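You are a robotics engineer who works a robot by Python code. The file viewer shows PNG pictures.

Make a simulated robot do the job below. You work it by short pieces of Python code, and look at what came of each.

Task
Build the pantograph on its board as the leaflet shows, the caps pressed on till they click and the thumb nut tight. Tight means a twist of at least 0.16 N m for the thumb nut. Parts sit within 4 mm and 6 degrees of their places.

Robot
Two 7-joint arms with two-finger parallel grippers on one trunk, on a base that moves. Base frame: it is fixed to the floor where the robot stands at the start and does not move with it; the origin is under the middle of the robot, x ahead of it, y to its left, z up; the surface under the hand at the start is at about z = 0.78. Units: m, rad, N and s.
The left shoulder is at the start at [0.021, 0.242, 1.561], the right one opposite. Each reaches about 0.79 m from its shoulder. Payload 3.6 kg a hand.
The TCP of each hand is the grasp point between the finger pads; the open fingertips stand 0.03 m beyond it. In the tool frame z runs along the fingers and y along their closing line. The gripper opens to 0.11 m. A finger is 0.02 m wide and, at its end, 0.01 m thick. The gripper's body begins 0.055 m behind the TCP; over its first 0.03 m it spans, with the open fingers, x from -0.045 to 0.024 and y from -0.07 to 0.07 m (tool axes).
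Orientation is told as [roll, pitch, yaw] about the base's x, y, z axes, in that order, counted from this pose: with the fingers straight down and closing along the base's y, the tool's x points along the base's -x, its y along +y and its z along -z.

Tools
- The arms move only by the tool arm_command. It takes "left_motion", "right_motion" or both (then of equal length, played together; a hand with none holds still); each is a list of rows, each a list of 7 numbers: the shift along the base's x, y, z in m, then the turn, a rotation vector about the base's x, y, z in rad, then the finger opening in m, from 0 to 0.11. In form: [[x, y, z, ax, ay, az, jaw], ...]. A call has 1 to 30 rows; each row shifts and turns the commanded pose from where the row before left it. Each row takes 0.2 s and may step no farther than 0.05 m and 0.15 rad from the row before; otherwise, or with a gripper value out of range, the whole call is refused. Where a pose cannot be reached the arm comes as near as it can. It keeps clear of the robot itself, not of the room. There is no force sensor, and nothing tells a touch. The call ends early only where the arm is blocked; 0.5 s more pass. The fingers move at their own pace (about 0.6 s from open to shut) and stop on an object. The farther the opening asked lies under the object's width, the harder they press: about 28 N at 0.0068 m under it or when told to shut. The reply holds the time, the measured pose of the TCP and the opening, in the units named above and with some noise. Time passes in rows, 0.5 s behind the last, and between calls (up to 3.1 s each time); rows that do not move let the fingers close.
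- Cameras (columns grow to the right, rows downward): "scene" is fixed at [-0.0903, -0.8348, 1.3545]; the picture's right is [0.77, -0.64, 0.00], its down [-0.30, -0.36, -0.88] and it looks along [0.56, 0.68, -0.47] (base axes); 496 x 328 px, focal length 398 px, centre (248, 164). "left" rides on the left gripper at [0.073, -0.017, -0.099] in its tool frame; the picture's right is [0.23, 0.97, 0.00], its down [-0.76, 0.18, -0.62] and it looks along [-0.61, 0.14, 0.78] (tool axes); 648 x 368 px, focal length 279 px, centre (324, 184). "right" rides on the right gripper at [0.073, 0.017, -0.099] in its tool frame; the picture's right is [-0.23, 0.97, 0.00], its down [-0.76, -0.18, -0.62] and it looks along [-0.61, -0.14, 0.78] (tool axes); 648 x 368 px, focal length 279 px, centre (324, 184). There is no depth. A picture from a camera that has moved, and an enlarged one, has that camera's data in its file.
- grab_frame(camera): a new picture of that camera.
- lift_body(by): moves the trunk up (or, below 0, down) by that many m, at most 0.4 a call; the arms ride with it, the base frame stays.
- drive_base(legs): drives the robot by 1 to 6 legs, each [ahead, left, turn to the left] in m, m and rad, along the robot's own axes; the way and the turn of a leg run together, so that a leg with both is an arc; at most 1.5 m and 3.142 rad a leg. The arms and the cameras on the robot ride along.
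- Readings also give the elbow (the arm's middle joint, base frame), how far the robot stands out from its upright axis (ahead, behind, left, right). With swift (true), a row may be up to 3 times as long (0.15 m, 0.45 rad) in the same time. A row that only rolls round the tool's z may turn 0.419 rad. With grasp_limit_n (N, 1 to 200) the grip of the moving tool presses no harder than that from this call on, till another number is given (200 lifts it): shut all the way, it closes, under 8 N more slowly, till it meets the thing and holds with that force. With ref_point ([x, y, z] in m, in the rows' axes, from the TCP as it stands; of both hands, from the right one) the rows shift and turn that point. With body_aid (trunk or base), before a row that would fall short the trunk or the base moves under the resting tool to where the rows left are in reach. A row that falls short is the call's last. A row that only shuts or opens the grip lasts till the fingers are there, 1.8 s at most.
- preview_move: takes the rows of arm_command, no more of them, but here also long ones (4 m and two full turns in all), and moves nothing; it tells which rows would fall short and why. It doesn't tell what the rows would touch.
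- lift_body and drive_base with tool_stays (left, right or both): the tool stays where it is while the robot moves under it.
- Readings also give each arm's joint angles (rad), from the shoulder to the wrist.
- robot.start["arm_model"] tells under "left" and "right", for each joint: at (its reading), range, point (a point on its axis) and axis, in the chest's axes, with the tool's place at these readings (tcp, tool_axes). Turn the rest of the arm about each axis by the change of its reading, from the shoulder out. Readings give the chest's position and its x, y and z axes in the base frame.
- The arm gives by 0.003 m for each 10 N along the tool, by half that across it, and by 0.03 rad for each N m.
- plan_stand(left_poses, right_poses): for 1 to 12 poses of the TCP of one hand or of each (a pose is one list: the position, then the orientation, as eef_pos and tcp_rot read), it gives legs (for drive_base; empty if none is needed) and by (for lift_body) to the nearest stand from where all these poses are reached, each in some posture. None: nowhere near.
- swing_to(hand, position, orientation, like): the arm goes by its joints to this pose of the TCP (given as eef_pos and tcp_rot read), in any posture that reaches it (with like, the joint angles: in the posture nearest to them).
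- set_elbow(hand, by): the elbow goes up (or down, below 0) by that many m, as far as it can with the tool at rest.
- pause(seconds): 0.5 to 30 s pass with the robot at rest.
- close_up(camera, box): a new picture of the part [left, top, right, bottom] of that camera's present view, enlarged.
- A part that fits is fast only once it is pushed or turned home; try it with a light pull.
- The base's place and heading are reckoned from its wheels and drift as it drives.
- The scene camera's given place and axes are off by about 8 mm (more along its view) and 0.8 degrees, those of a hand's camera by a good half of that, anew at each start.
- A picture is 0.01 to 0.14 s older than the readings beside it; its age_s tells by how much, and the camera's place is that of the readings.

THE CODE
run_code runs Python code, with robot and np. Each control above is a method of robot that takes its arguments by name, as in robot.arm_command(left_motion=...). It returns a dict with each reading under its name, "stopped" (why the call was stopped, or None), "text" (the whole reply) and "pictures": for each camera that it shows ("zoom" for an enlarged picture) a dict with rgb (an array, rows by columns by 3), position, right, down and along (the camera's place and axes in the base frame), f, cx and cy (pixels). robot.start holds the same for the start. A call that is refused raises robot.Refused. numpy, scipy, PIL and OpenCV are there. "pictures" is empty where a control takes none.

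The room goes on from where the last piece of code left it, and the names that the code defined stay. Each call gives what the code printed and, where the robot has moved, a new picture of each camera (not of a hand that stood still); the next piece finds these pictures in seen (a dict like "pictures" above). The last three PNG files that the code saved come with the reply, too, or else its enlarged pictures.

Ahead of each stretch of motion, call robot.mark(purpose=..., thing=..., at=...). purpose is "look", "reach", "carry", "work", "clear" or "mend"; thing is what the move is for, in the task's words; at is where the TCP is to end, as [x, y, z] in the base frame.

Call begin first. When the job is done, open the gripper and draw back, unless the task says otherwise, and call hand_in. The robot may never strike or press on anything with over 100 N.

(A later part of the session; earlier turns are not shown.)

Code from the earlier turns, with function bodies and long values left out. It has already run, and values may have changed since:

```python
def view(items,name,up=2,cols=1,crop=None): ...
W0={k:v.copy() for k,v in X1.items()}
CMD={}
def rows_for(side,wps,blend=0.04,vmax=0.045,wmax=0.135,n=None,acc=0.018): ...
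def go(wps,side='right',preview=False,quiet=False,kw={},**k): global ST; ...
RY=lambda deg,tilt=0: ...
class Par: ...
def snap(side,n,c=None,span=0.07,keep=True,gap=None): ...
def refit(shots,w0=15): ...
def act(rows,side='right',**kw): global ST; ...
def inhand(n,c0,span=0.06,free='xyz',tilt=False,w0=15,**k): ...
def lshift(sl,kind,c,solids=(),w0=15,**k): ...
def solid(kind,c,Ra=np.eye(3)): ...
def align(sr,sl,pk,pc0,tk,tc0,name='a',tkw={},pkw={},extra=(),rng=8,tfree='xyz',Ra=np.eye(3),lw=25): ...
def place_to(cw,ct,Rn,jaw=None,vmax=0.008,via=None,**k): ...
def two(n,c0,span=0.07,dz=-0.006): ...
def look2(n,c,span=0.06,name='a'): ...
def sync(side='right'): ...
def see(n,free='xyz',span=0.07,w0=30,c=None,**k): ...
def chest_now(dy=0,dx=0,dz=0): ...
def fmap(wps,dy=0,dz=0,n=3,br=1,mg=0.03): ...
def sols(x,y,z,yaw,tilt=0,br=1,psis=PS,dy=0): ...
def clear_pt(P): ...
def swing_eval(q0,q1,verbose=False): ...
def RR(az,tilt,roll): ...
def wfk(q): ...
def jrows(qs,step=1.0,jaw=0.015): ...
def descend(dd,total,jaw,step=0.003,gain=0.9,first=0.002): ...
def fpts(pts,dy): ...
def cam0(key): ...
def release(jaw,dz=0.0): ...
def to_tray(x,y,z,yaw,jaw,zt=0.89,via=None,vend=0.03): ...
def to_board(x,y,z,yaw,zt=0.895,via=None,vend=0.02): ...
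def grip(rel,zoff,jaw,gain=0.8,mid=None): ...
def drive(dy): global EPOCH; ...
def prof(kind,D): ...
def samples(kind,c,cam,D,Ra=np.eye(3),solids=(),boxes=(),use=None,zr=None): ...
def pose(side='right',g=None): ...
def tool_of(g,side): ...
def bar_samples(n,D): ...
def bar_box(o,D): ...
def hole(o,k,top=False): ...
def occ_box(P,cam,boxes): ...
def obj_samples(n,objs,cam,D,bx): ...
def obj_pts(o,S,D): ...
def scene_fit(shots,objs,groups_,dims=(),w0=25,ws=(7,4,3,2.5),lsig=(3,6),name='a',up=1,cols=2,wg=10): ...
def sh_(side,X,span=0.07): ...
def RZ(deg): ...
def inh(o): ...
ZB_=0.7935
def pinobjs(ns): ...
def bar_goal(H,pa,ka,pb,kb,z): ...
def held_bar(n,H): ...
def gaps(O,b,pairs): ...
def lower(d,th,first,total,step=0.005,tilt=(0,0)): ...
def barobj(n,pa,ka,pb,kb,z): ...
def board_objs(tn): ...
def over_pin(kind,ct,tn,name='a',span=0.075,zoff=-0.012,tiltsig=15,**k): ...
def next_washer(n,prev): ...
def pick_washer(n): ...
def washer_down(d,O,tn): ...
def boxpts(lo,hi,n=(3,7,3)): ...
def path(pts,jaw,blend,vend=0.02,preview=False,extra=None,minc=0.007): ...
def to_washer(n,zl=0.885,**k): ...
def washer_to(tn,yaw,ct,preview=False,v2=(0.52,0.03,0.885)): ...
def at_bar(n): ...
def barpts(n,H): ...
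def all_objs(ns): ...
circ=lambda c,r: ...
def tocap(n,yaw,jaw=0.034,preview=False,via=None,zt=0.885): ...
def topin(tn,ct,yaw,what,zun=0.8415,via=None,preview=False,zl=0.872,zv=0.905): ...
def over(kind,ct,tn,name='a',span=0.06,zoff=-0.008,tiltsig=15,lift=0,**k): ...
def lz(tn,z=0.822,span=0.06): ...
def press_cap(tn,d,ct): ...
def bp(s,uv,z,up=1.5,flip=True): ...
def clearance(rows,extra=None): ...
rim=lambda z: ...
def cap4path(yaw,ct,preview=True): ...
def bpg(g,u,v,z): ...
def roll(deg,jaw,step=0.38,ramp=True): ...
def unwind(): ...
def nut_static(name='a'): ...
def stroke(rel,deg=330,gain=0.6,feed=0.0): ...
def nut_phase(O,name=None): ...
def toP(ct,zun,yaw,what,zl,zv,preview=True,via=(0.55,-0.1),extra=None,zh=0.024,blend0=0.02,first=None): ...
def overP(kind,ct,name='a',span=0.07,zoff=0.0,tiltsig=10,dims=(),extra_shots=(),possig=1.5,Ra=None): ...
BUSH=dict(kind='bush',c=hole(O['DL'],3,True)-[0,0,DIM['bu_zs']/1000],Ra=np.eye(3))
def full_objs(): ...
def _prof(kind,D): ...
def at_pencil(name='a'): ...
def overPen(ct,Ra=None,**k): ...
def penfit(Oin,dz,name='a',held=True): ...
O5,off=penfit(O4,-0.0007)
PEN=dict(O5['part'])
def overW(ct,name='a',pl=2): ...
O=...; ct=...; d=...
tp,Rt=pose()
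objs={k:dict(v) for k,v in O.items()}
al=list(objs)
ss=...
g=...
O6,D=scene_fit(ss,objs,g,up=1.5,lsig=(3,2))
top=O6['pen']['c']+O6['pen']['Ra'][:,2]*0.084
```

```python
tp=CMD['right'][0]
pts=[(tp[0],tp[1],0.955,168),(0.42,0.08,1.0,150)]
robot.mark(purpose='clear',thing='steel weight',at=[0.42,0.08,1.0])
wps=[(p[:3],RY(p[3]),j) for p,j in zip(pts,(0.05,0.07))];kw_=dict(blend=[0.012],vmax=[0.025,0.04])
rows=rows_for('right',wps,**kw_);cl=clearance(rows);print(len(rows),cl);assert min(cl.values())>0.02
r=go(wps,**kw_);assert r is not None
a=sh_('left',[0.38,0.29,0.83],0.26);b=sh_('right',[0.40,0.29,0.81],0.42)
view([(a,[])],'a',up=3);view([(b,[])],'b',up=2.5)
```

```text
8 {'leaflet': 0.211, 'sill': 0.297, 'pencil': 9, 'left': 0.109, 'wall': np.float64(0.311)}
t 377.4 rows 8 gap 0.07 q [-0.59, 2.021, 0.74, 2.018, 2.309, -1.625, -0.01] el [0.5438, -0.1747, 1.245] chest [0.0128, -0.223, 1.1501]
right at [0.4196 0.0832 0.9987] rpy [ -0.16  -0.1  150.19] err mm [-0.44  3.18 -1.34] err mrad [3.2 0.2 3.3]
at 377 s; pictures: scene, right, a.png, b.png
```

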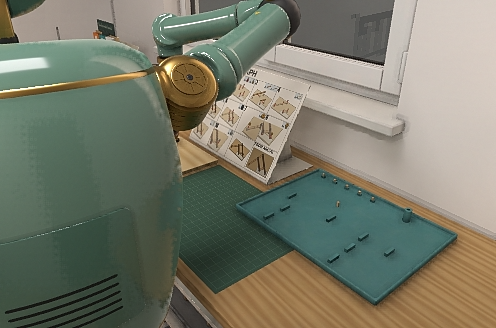

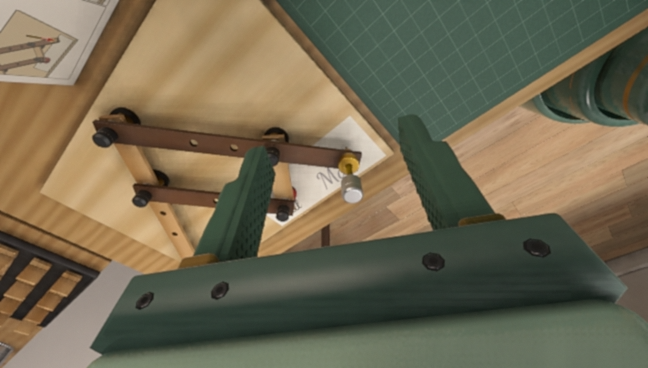

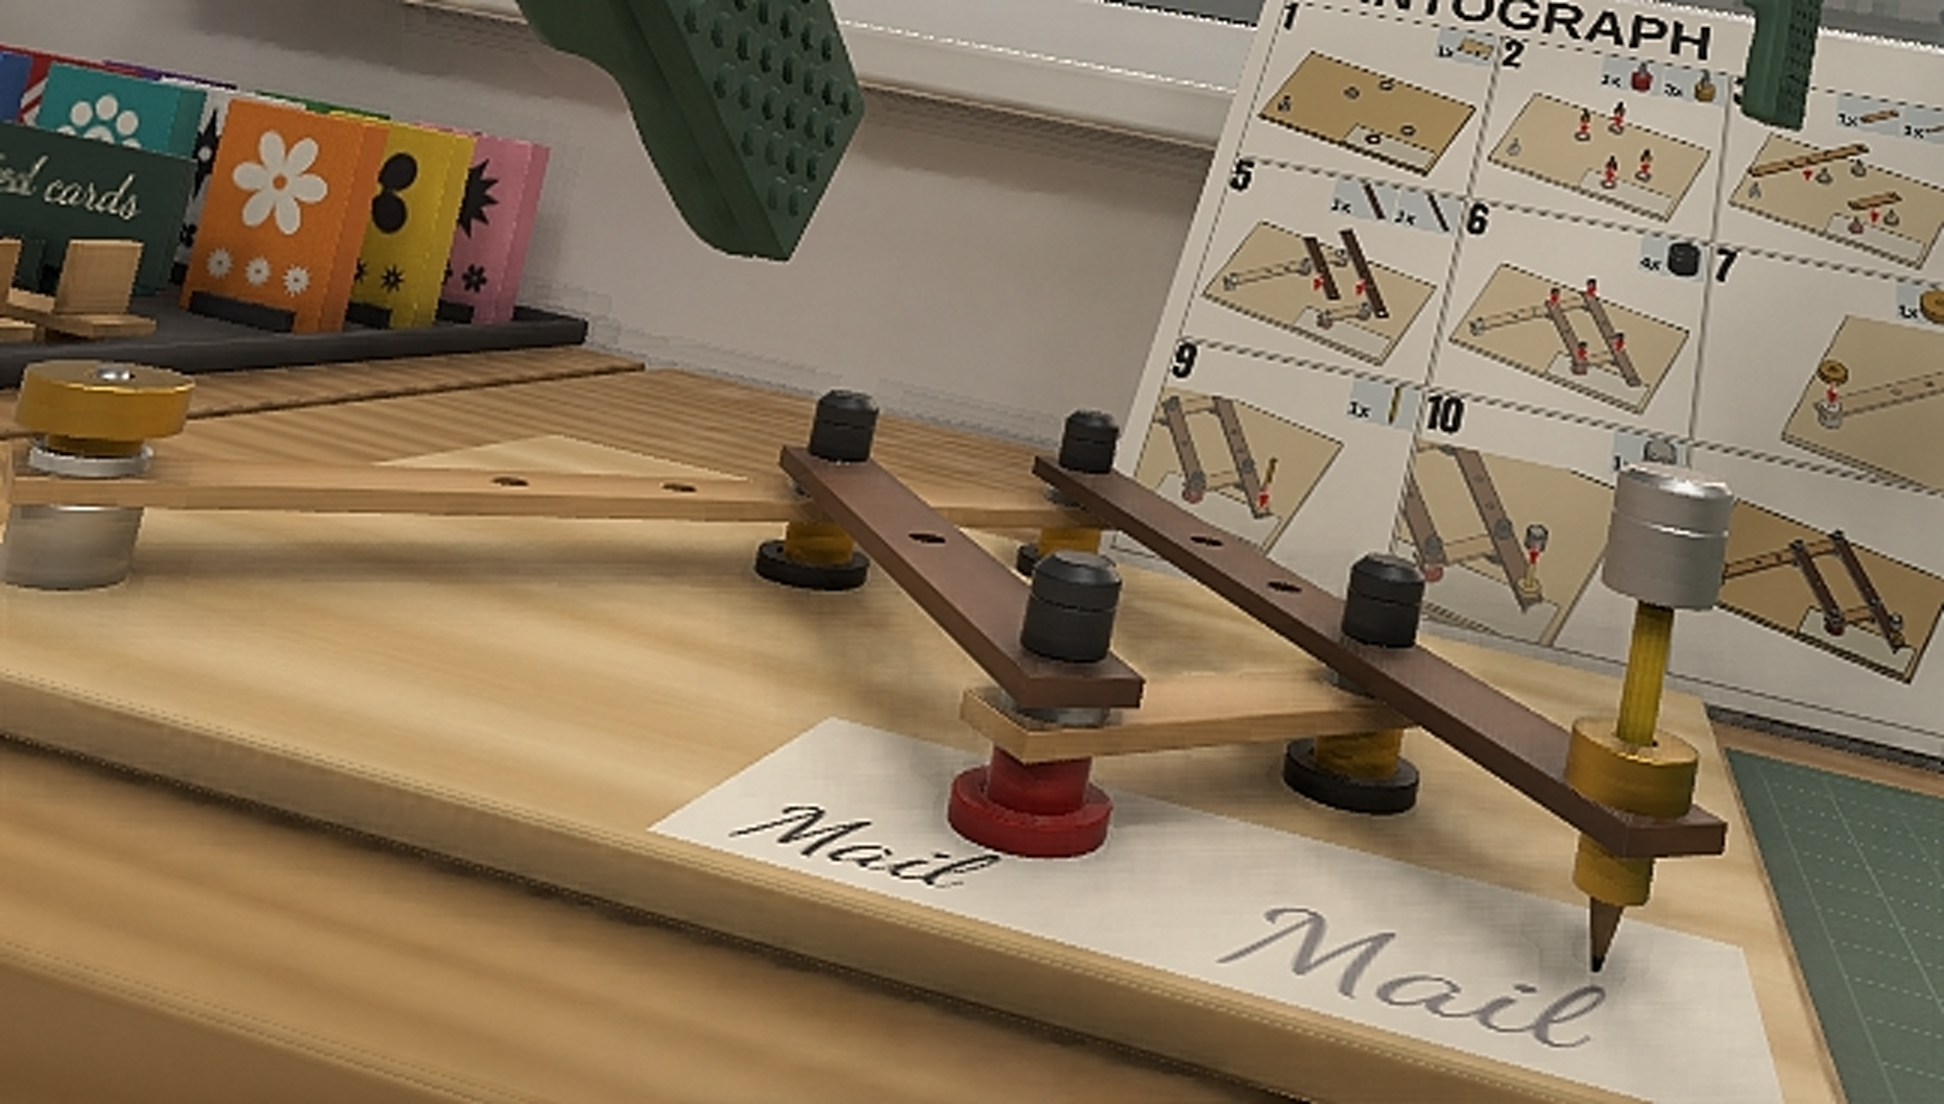

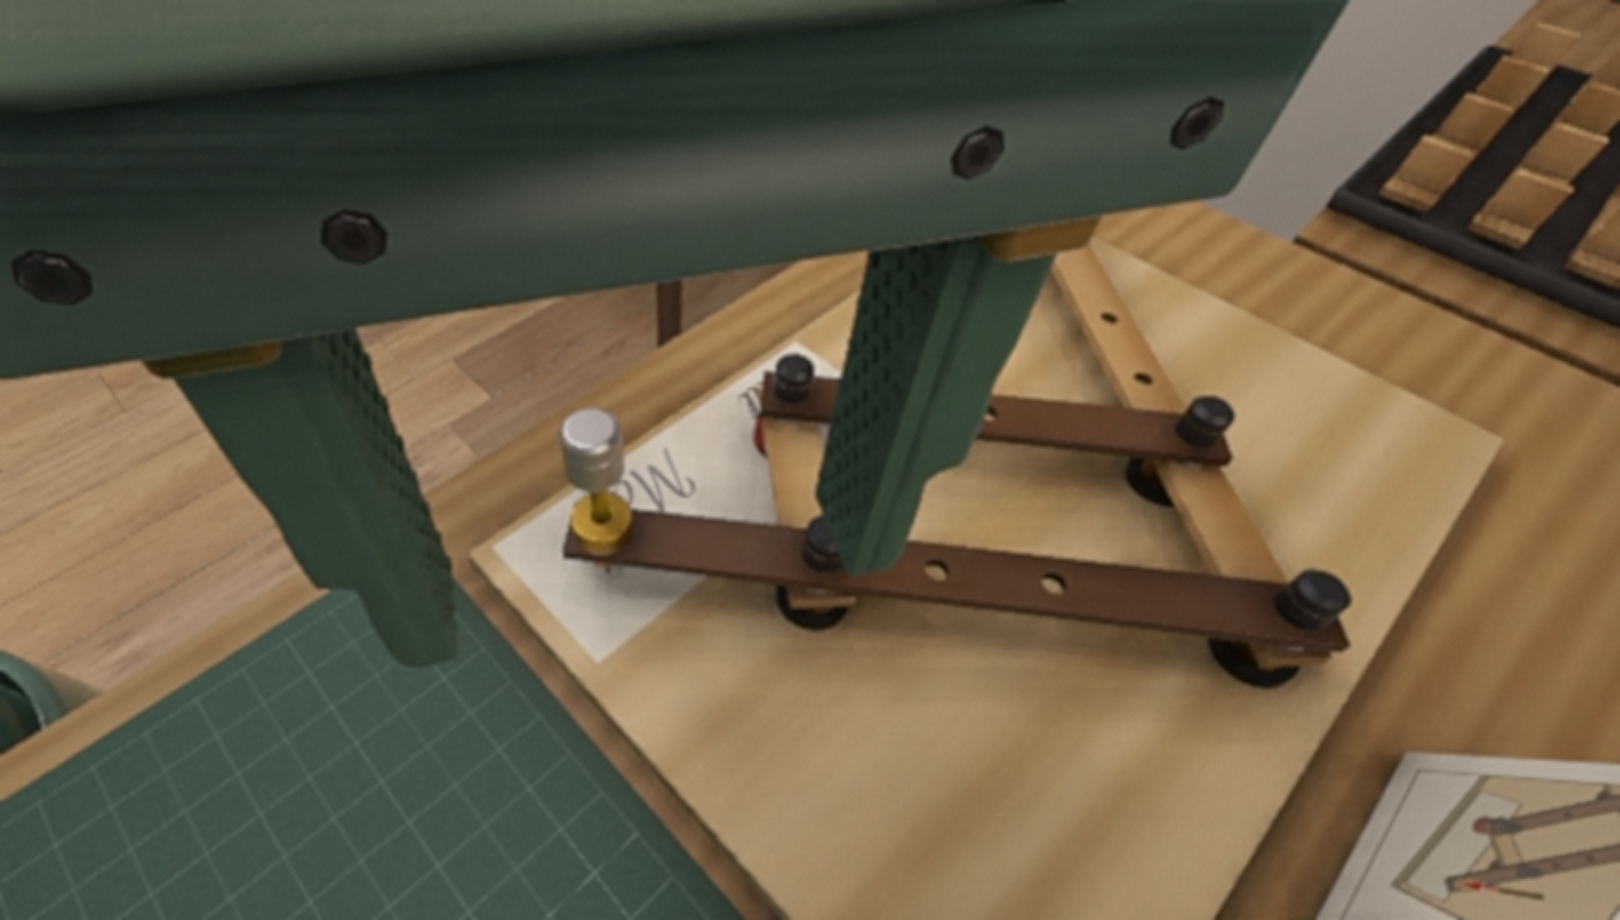

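```python
objs=full_objs();dzz=O6['rC']['c'][2]-ZB_
objs['pen']=dict(O6['pen'],c=O6['pen']['c']-[0,0,dzz]);objs['wt']=dict(O6['part'],c=O6['part']['c']-[0,0,dzz]);st=list(objs)
ss=[sh_('left',np.r_[W0[n][:2],0.82],0.07) for n in('pivtop','rA','rR','rC')]+[sh_('left',np.r_[BUSH['c'][:2],0.84],0.12),sh_('right',np.r_[BUSH['c'][:2],0.85],0.1),sh_('right',np.r_[W0['rB'][:2],0.82],0.1),sh_('right',np.r_[W0['rA'][:2],0.82],0.1)]
g=[(st,[3,3,2,0,0,4])]+[([n],[.8,.8,.5,0,3 if 'bar' in objs[n] else 0,5 if 'bar' in objs[n] else 0] if n not in('wt','pen','bush') else [1,1,.5,20,20,0]) for n in st if n[0]!='r']
O,D=scene_fit(ss,objs,g,up=1.0,cols=3,lsig=(3,3))
for n in('A','B','C','R'): print(n,'pin off ring mm',((O['p'+n]['c']-O['r'+n]['c'])*1000).round(1),'cap over board',round((O['cr'+n]['c'][2]-O['r'+n]['c'][2])*1000,1))
print('nut over board',round((O['nut']['c'][2]-O['piv']['c'][2])*1000,1))
for n in('bush','pen','wt'): print(n,'over board',round((O[n]['c'][2]-O['rC']['c'][2])*1000,1),'lean deg',round(np.degrees(np.hypot(*O[n]['Ra'][:2,2])),1))
view([(sh_('left',[0.615,0.03,0.835],0.13),[])],'b',up=2.5)
```

```text
fit {'l:LL': (0.3, 270), 'l:piv': (0.36, 107), 'l:wpivtop': (0.62, 90), 'l:nut': (0.45, 216), 'l:rA': (0.31, 348), 'l:pA': (0.32, 40), 'l:wrA': (0.21, 18), 'l:DS': (0.37, 402), 'l:DL': (0.29, 768), 'l:rB': (0.44, 412), 'l:pB': (0.12, 64), 'l:wrB': (0.35, 59), 'l:crB': (0.3, 195), 'l:crA': (0.37, 126), 'l:crR': (0.48, 386), 'l:rR': (0.38, 280), 'l:pR': (0.47, 41), 'l:LS': (0.22, 206), 'l:wrR': (0.37, 70), 'l:rC': (0.28, 450), 'l:pC': (0.4, 44), 'l:wrC': (0.22, 70), 'l:crC': (0.38, 297), 'l:bush': (0.37, 295), 'l:pen': (0.16, 126), 'l:wt': (0.35, 209), 'r:DS': (0.25, 115), 'r:rR': (0.46, 44), 'r:LS': (0.65, 60), 'r:wrR': (0.5, 14), 'r:rC': (0.6, 56), 'r:wrC': (0.32,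 7), 'r:DL': (0.46, 177), 'r:crR': (0.82, 104), 'r:crC': (0.5, 65), 'r:bush': (1.1, 143), 'r:pen': (0.48, 54), 'r:wt': (0.61, 187), 'r:rA': (0.66, 127), 'r:LL': (0.27, 171), 'r:rB': (0.34, 115), 'r:pB': (0.38, 7), 'r:wrB': (0.56, 10), 'r:crB': (0.63, 145), 'r:pA': (0.24, 7), 'r:wrA': (0.41, 16), 'r:crA': (0.75, 140)} left corr [-0.1  0.1 -0.5 -0.2 -1.3  1.1] {}
A pin off ring mm [-0.2 -0.8 -0.3] cap over board 34.9
B pin off ring mm [-0.   0.1  0. ] cap over board 34.8
C pin off ring mm [ 0.  -0.3  0. ] cap over board 34.9
R pin off ring mm [ 0.  -0.3  0. ] cap over board 35.0
nut over board 28.4
bush over board 15.1 lean deg 0.9
pen over board 0.7 lean deg 0.9
wt over board 70.7 lean deg 2.4
at 377 s; pictures: a.png, b.png
```

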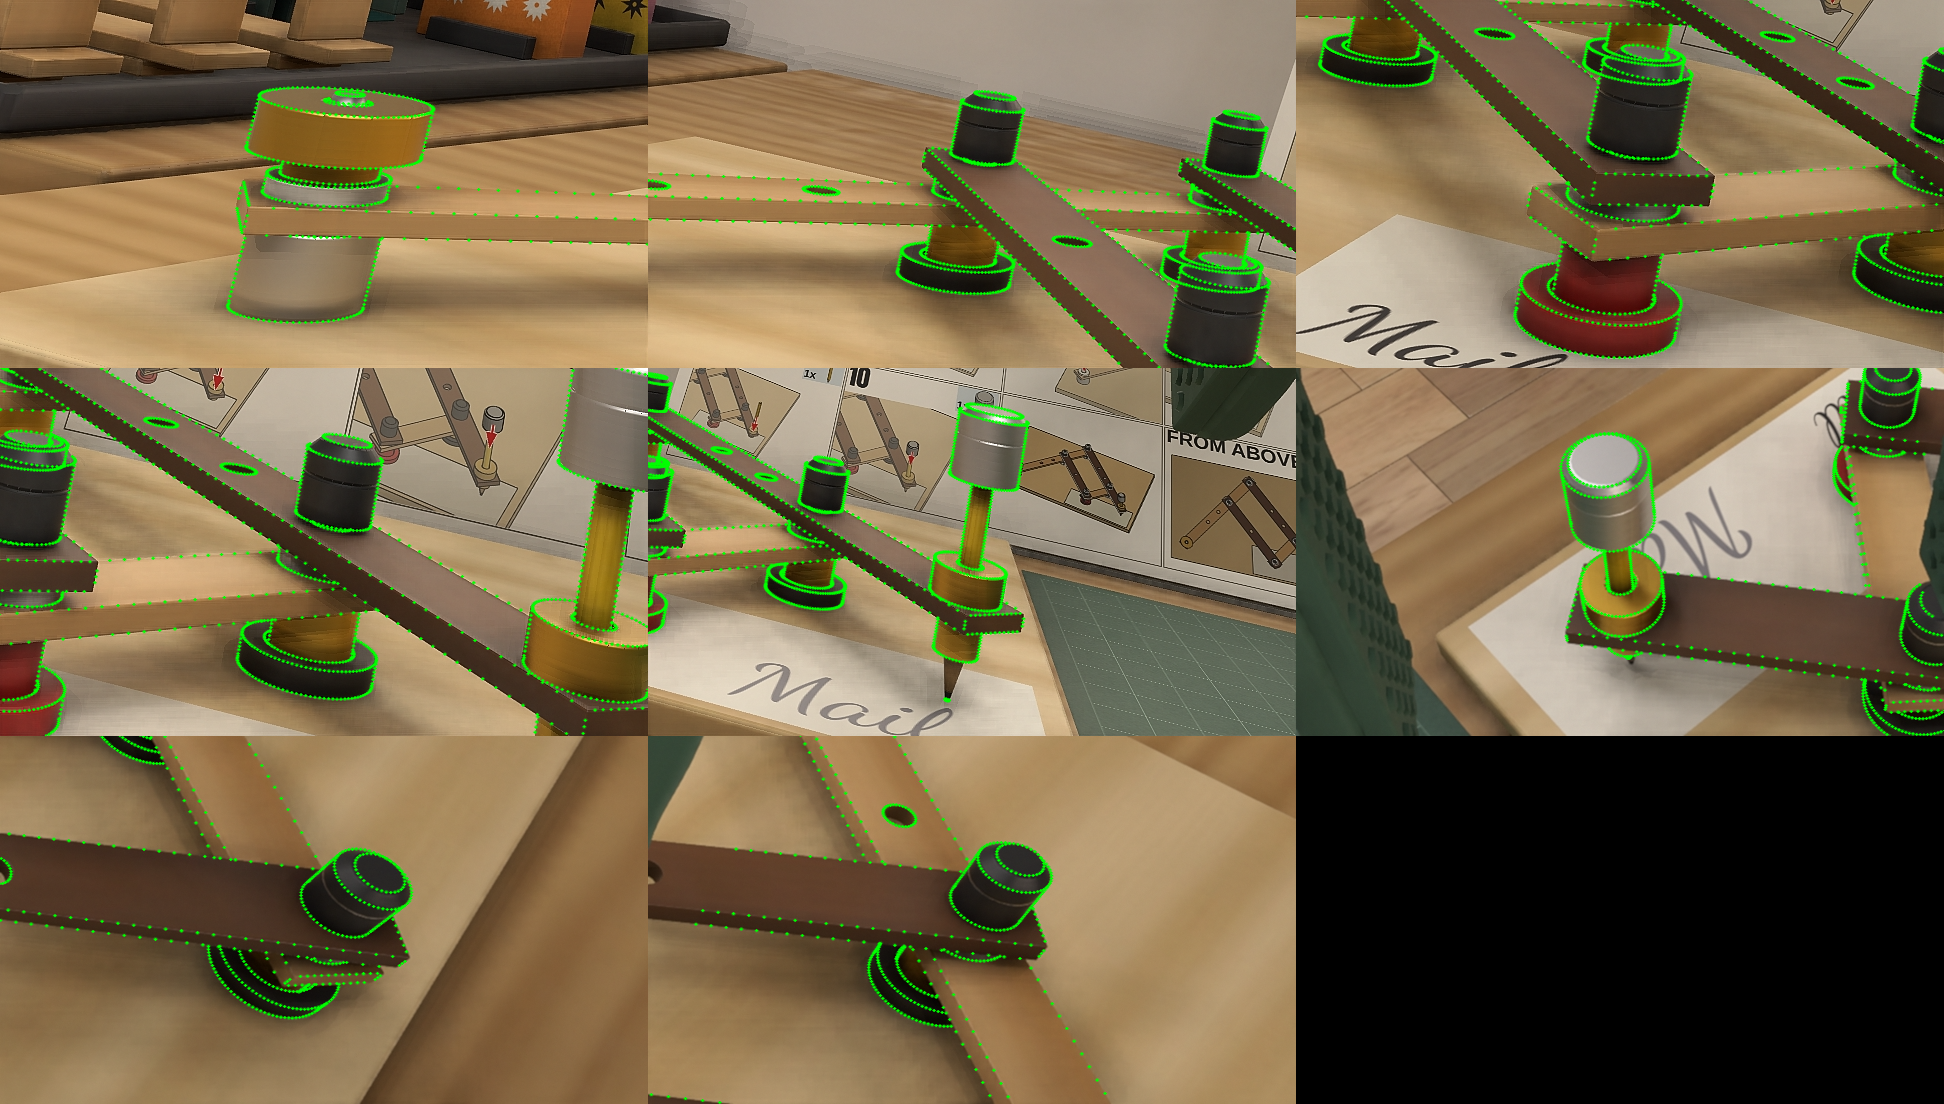

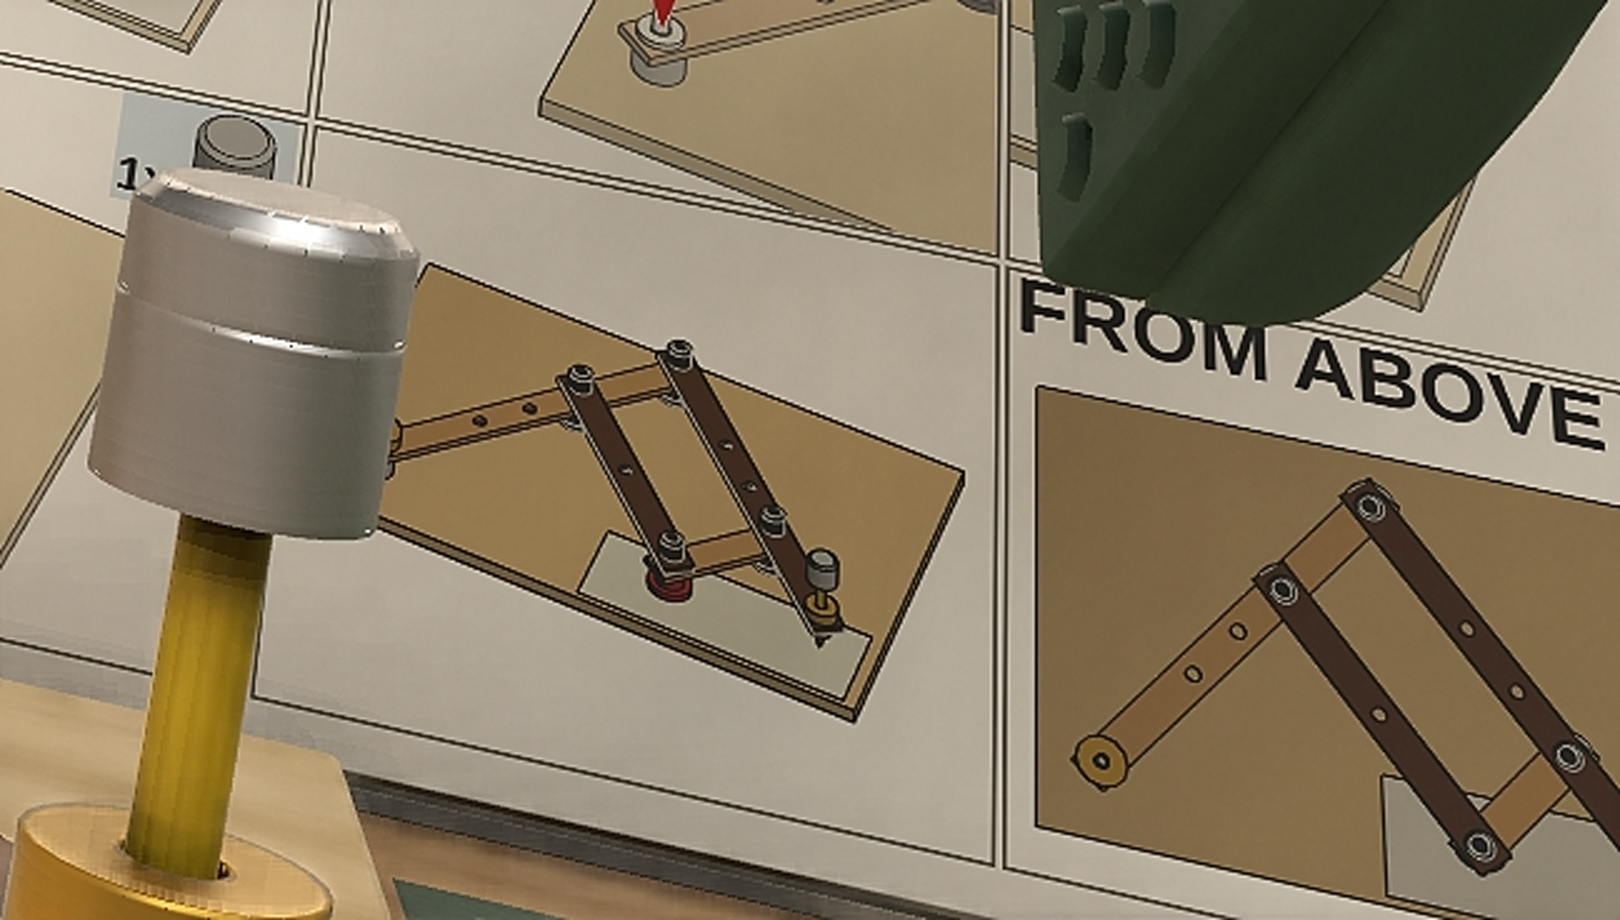

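```python
from PIL import Image
for cam in ("scene","right"):
    r = robot.grab_frame(camera=cam)
    p = r["pictures"][cam]
    im = Image.fromarray(p["rgb"])
    im = im.resize((im.width*2, im.height*2), Image.LANCZOS)
    im.save(f"final_{cam}.png")
print(r["text"][:1500])
```

```text
taken
at 377 s; pictures: final_scene.png, final_right.png
```

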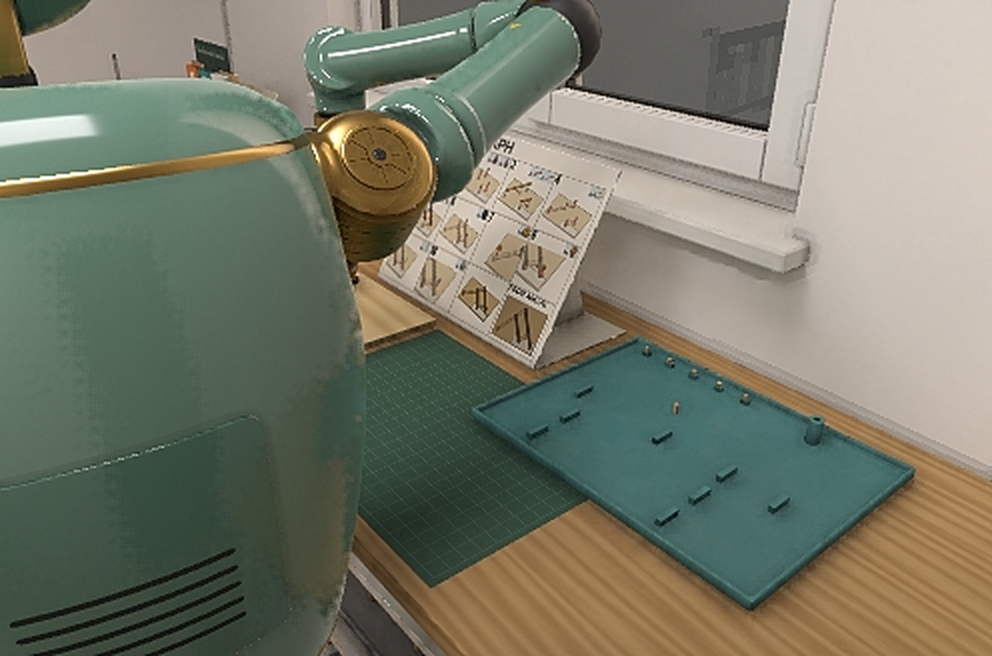

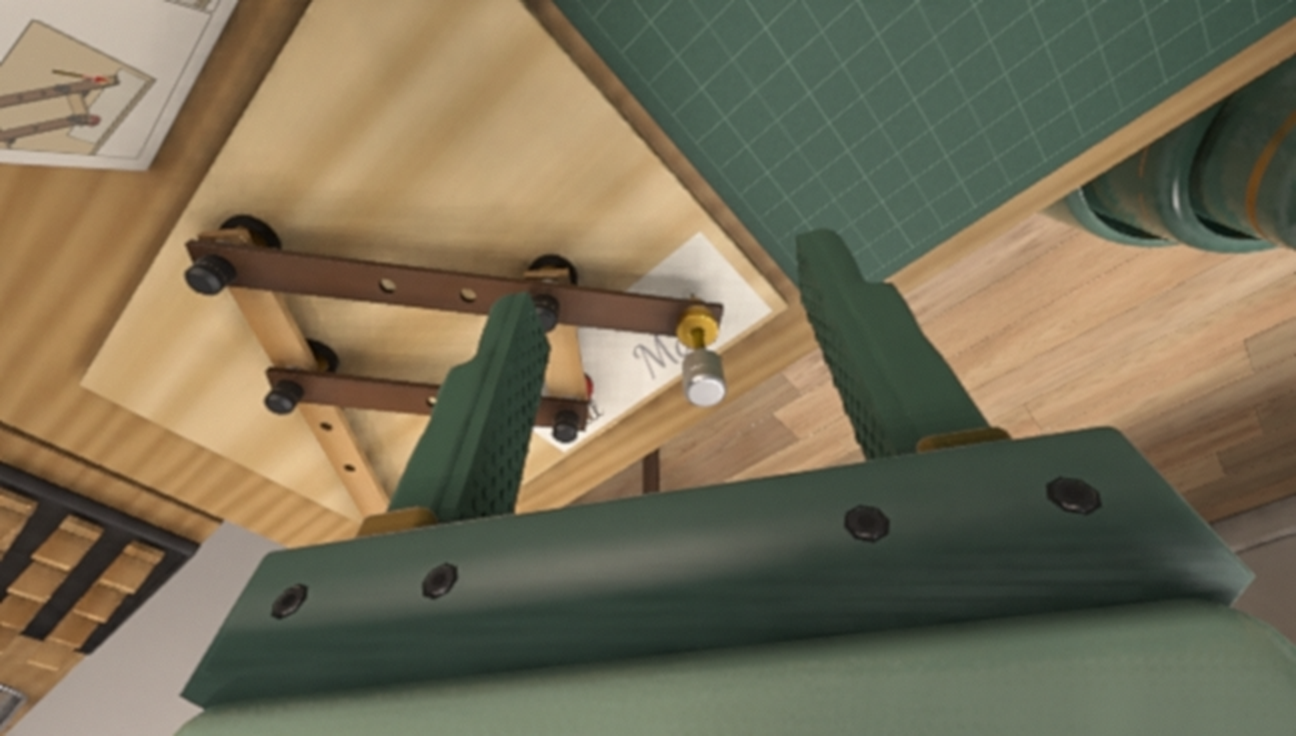

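Request:
hand_in()

```text
Handed in.
```

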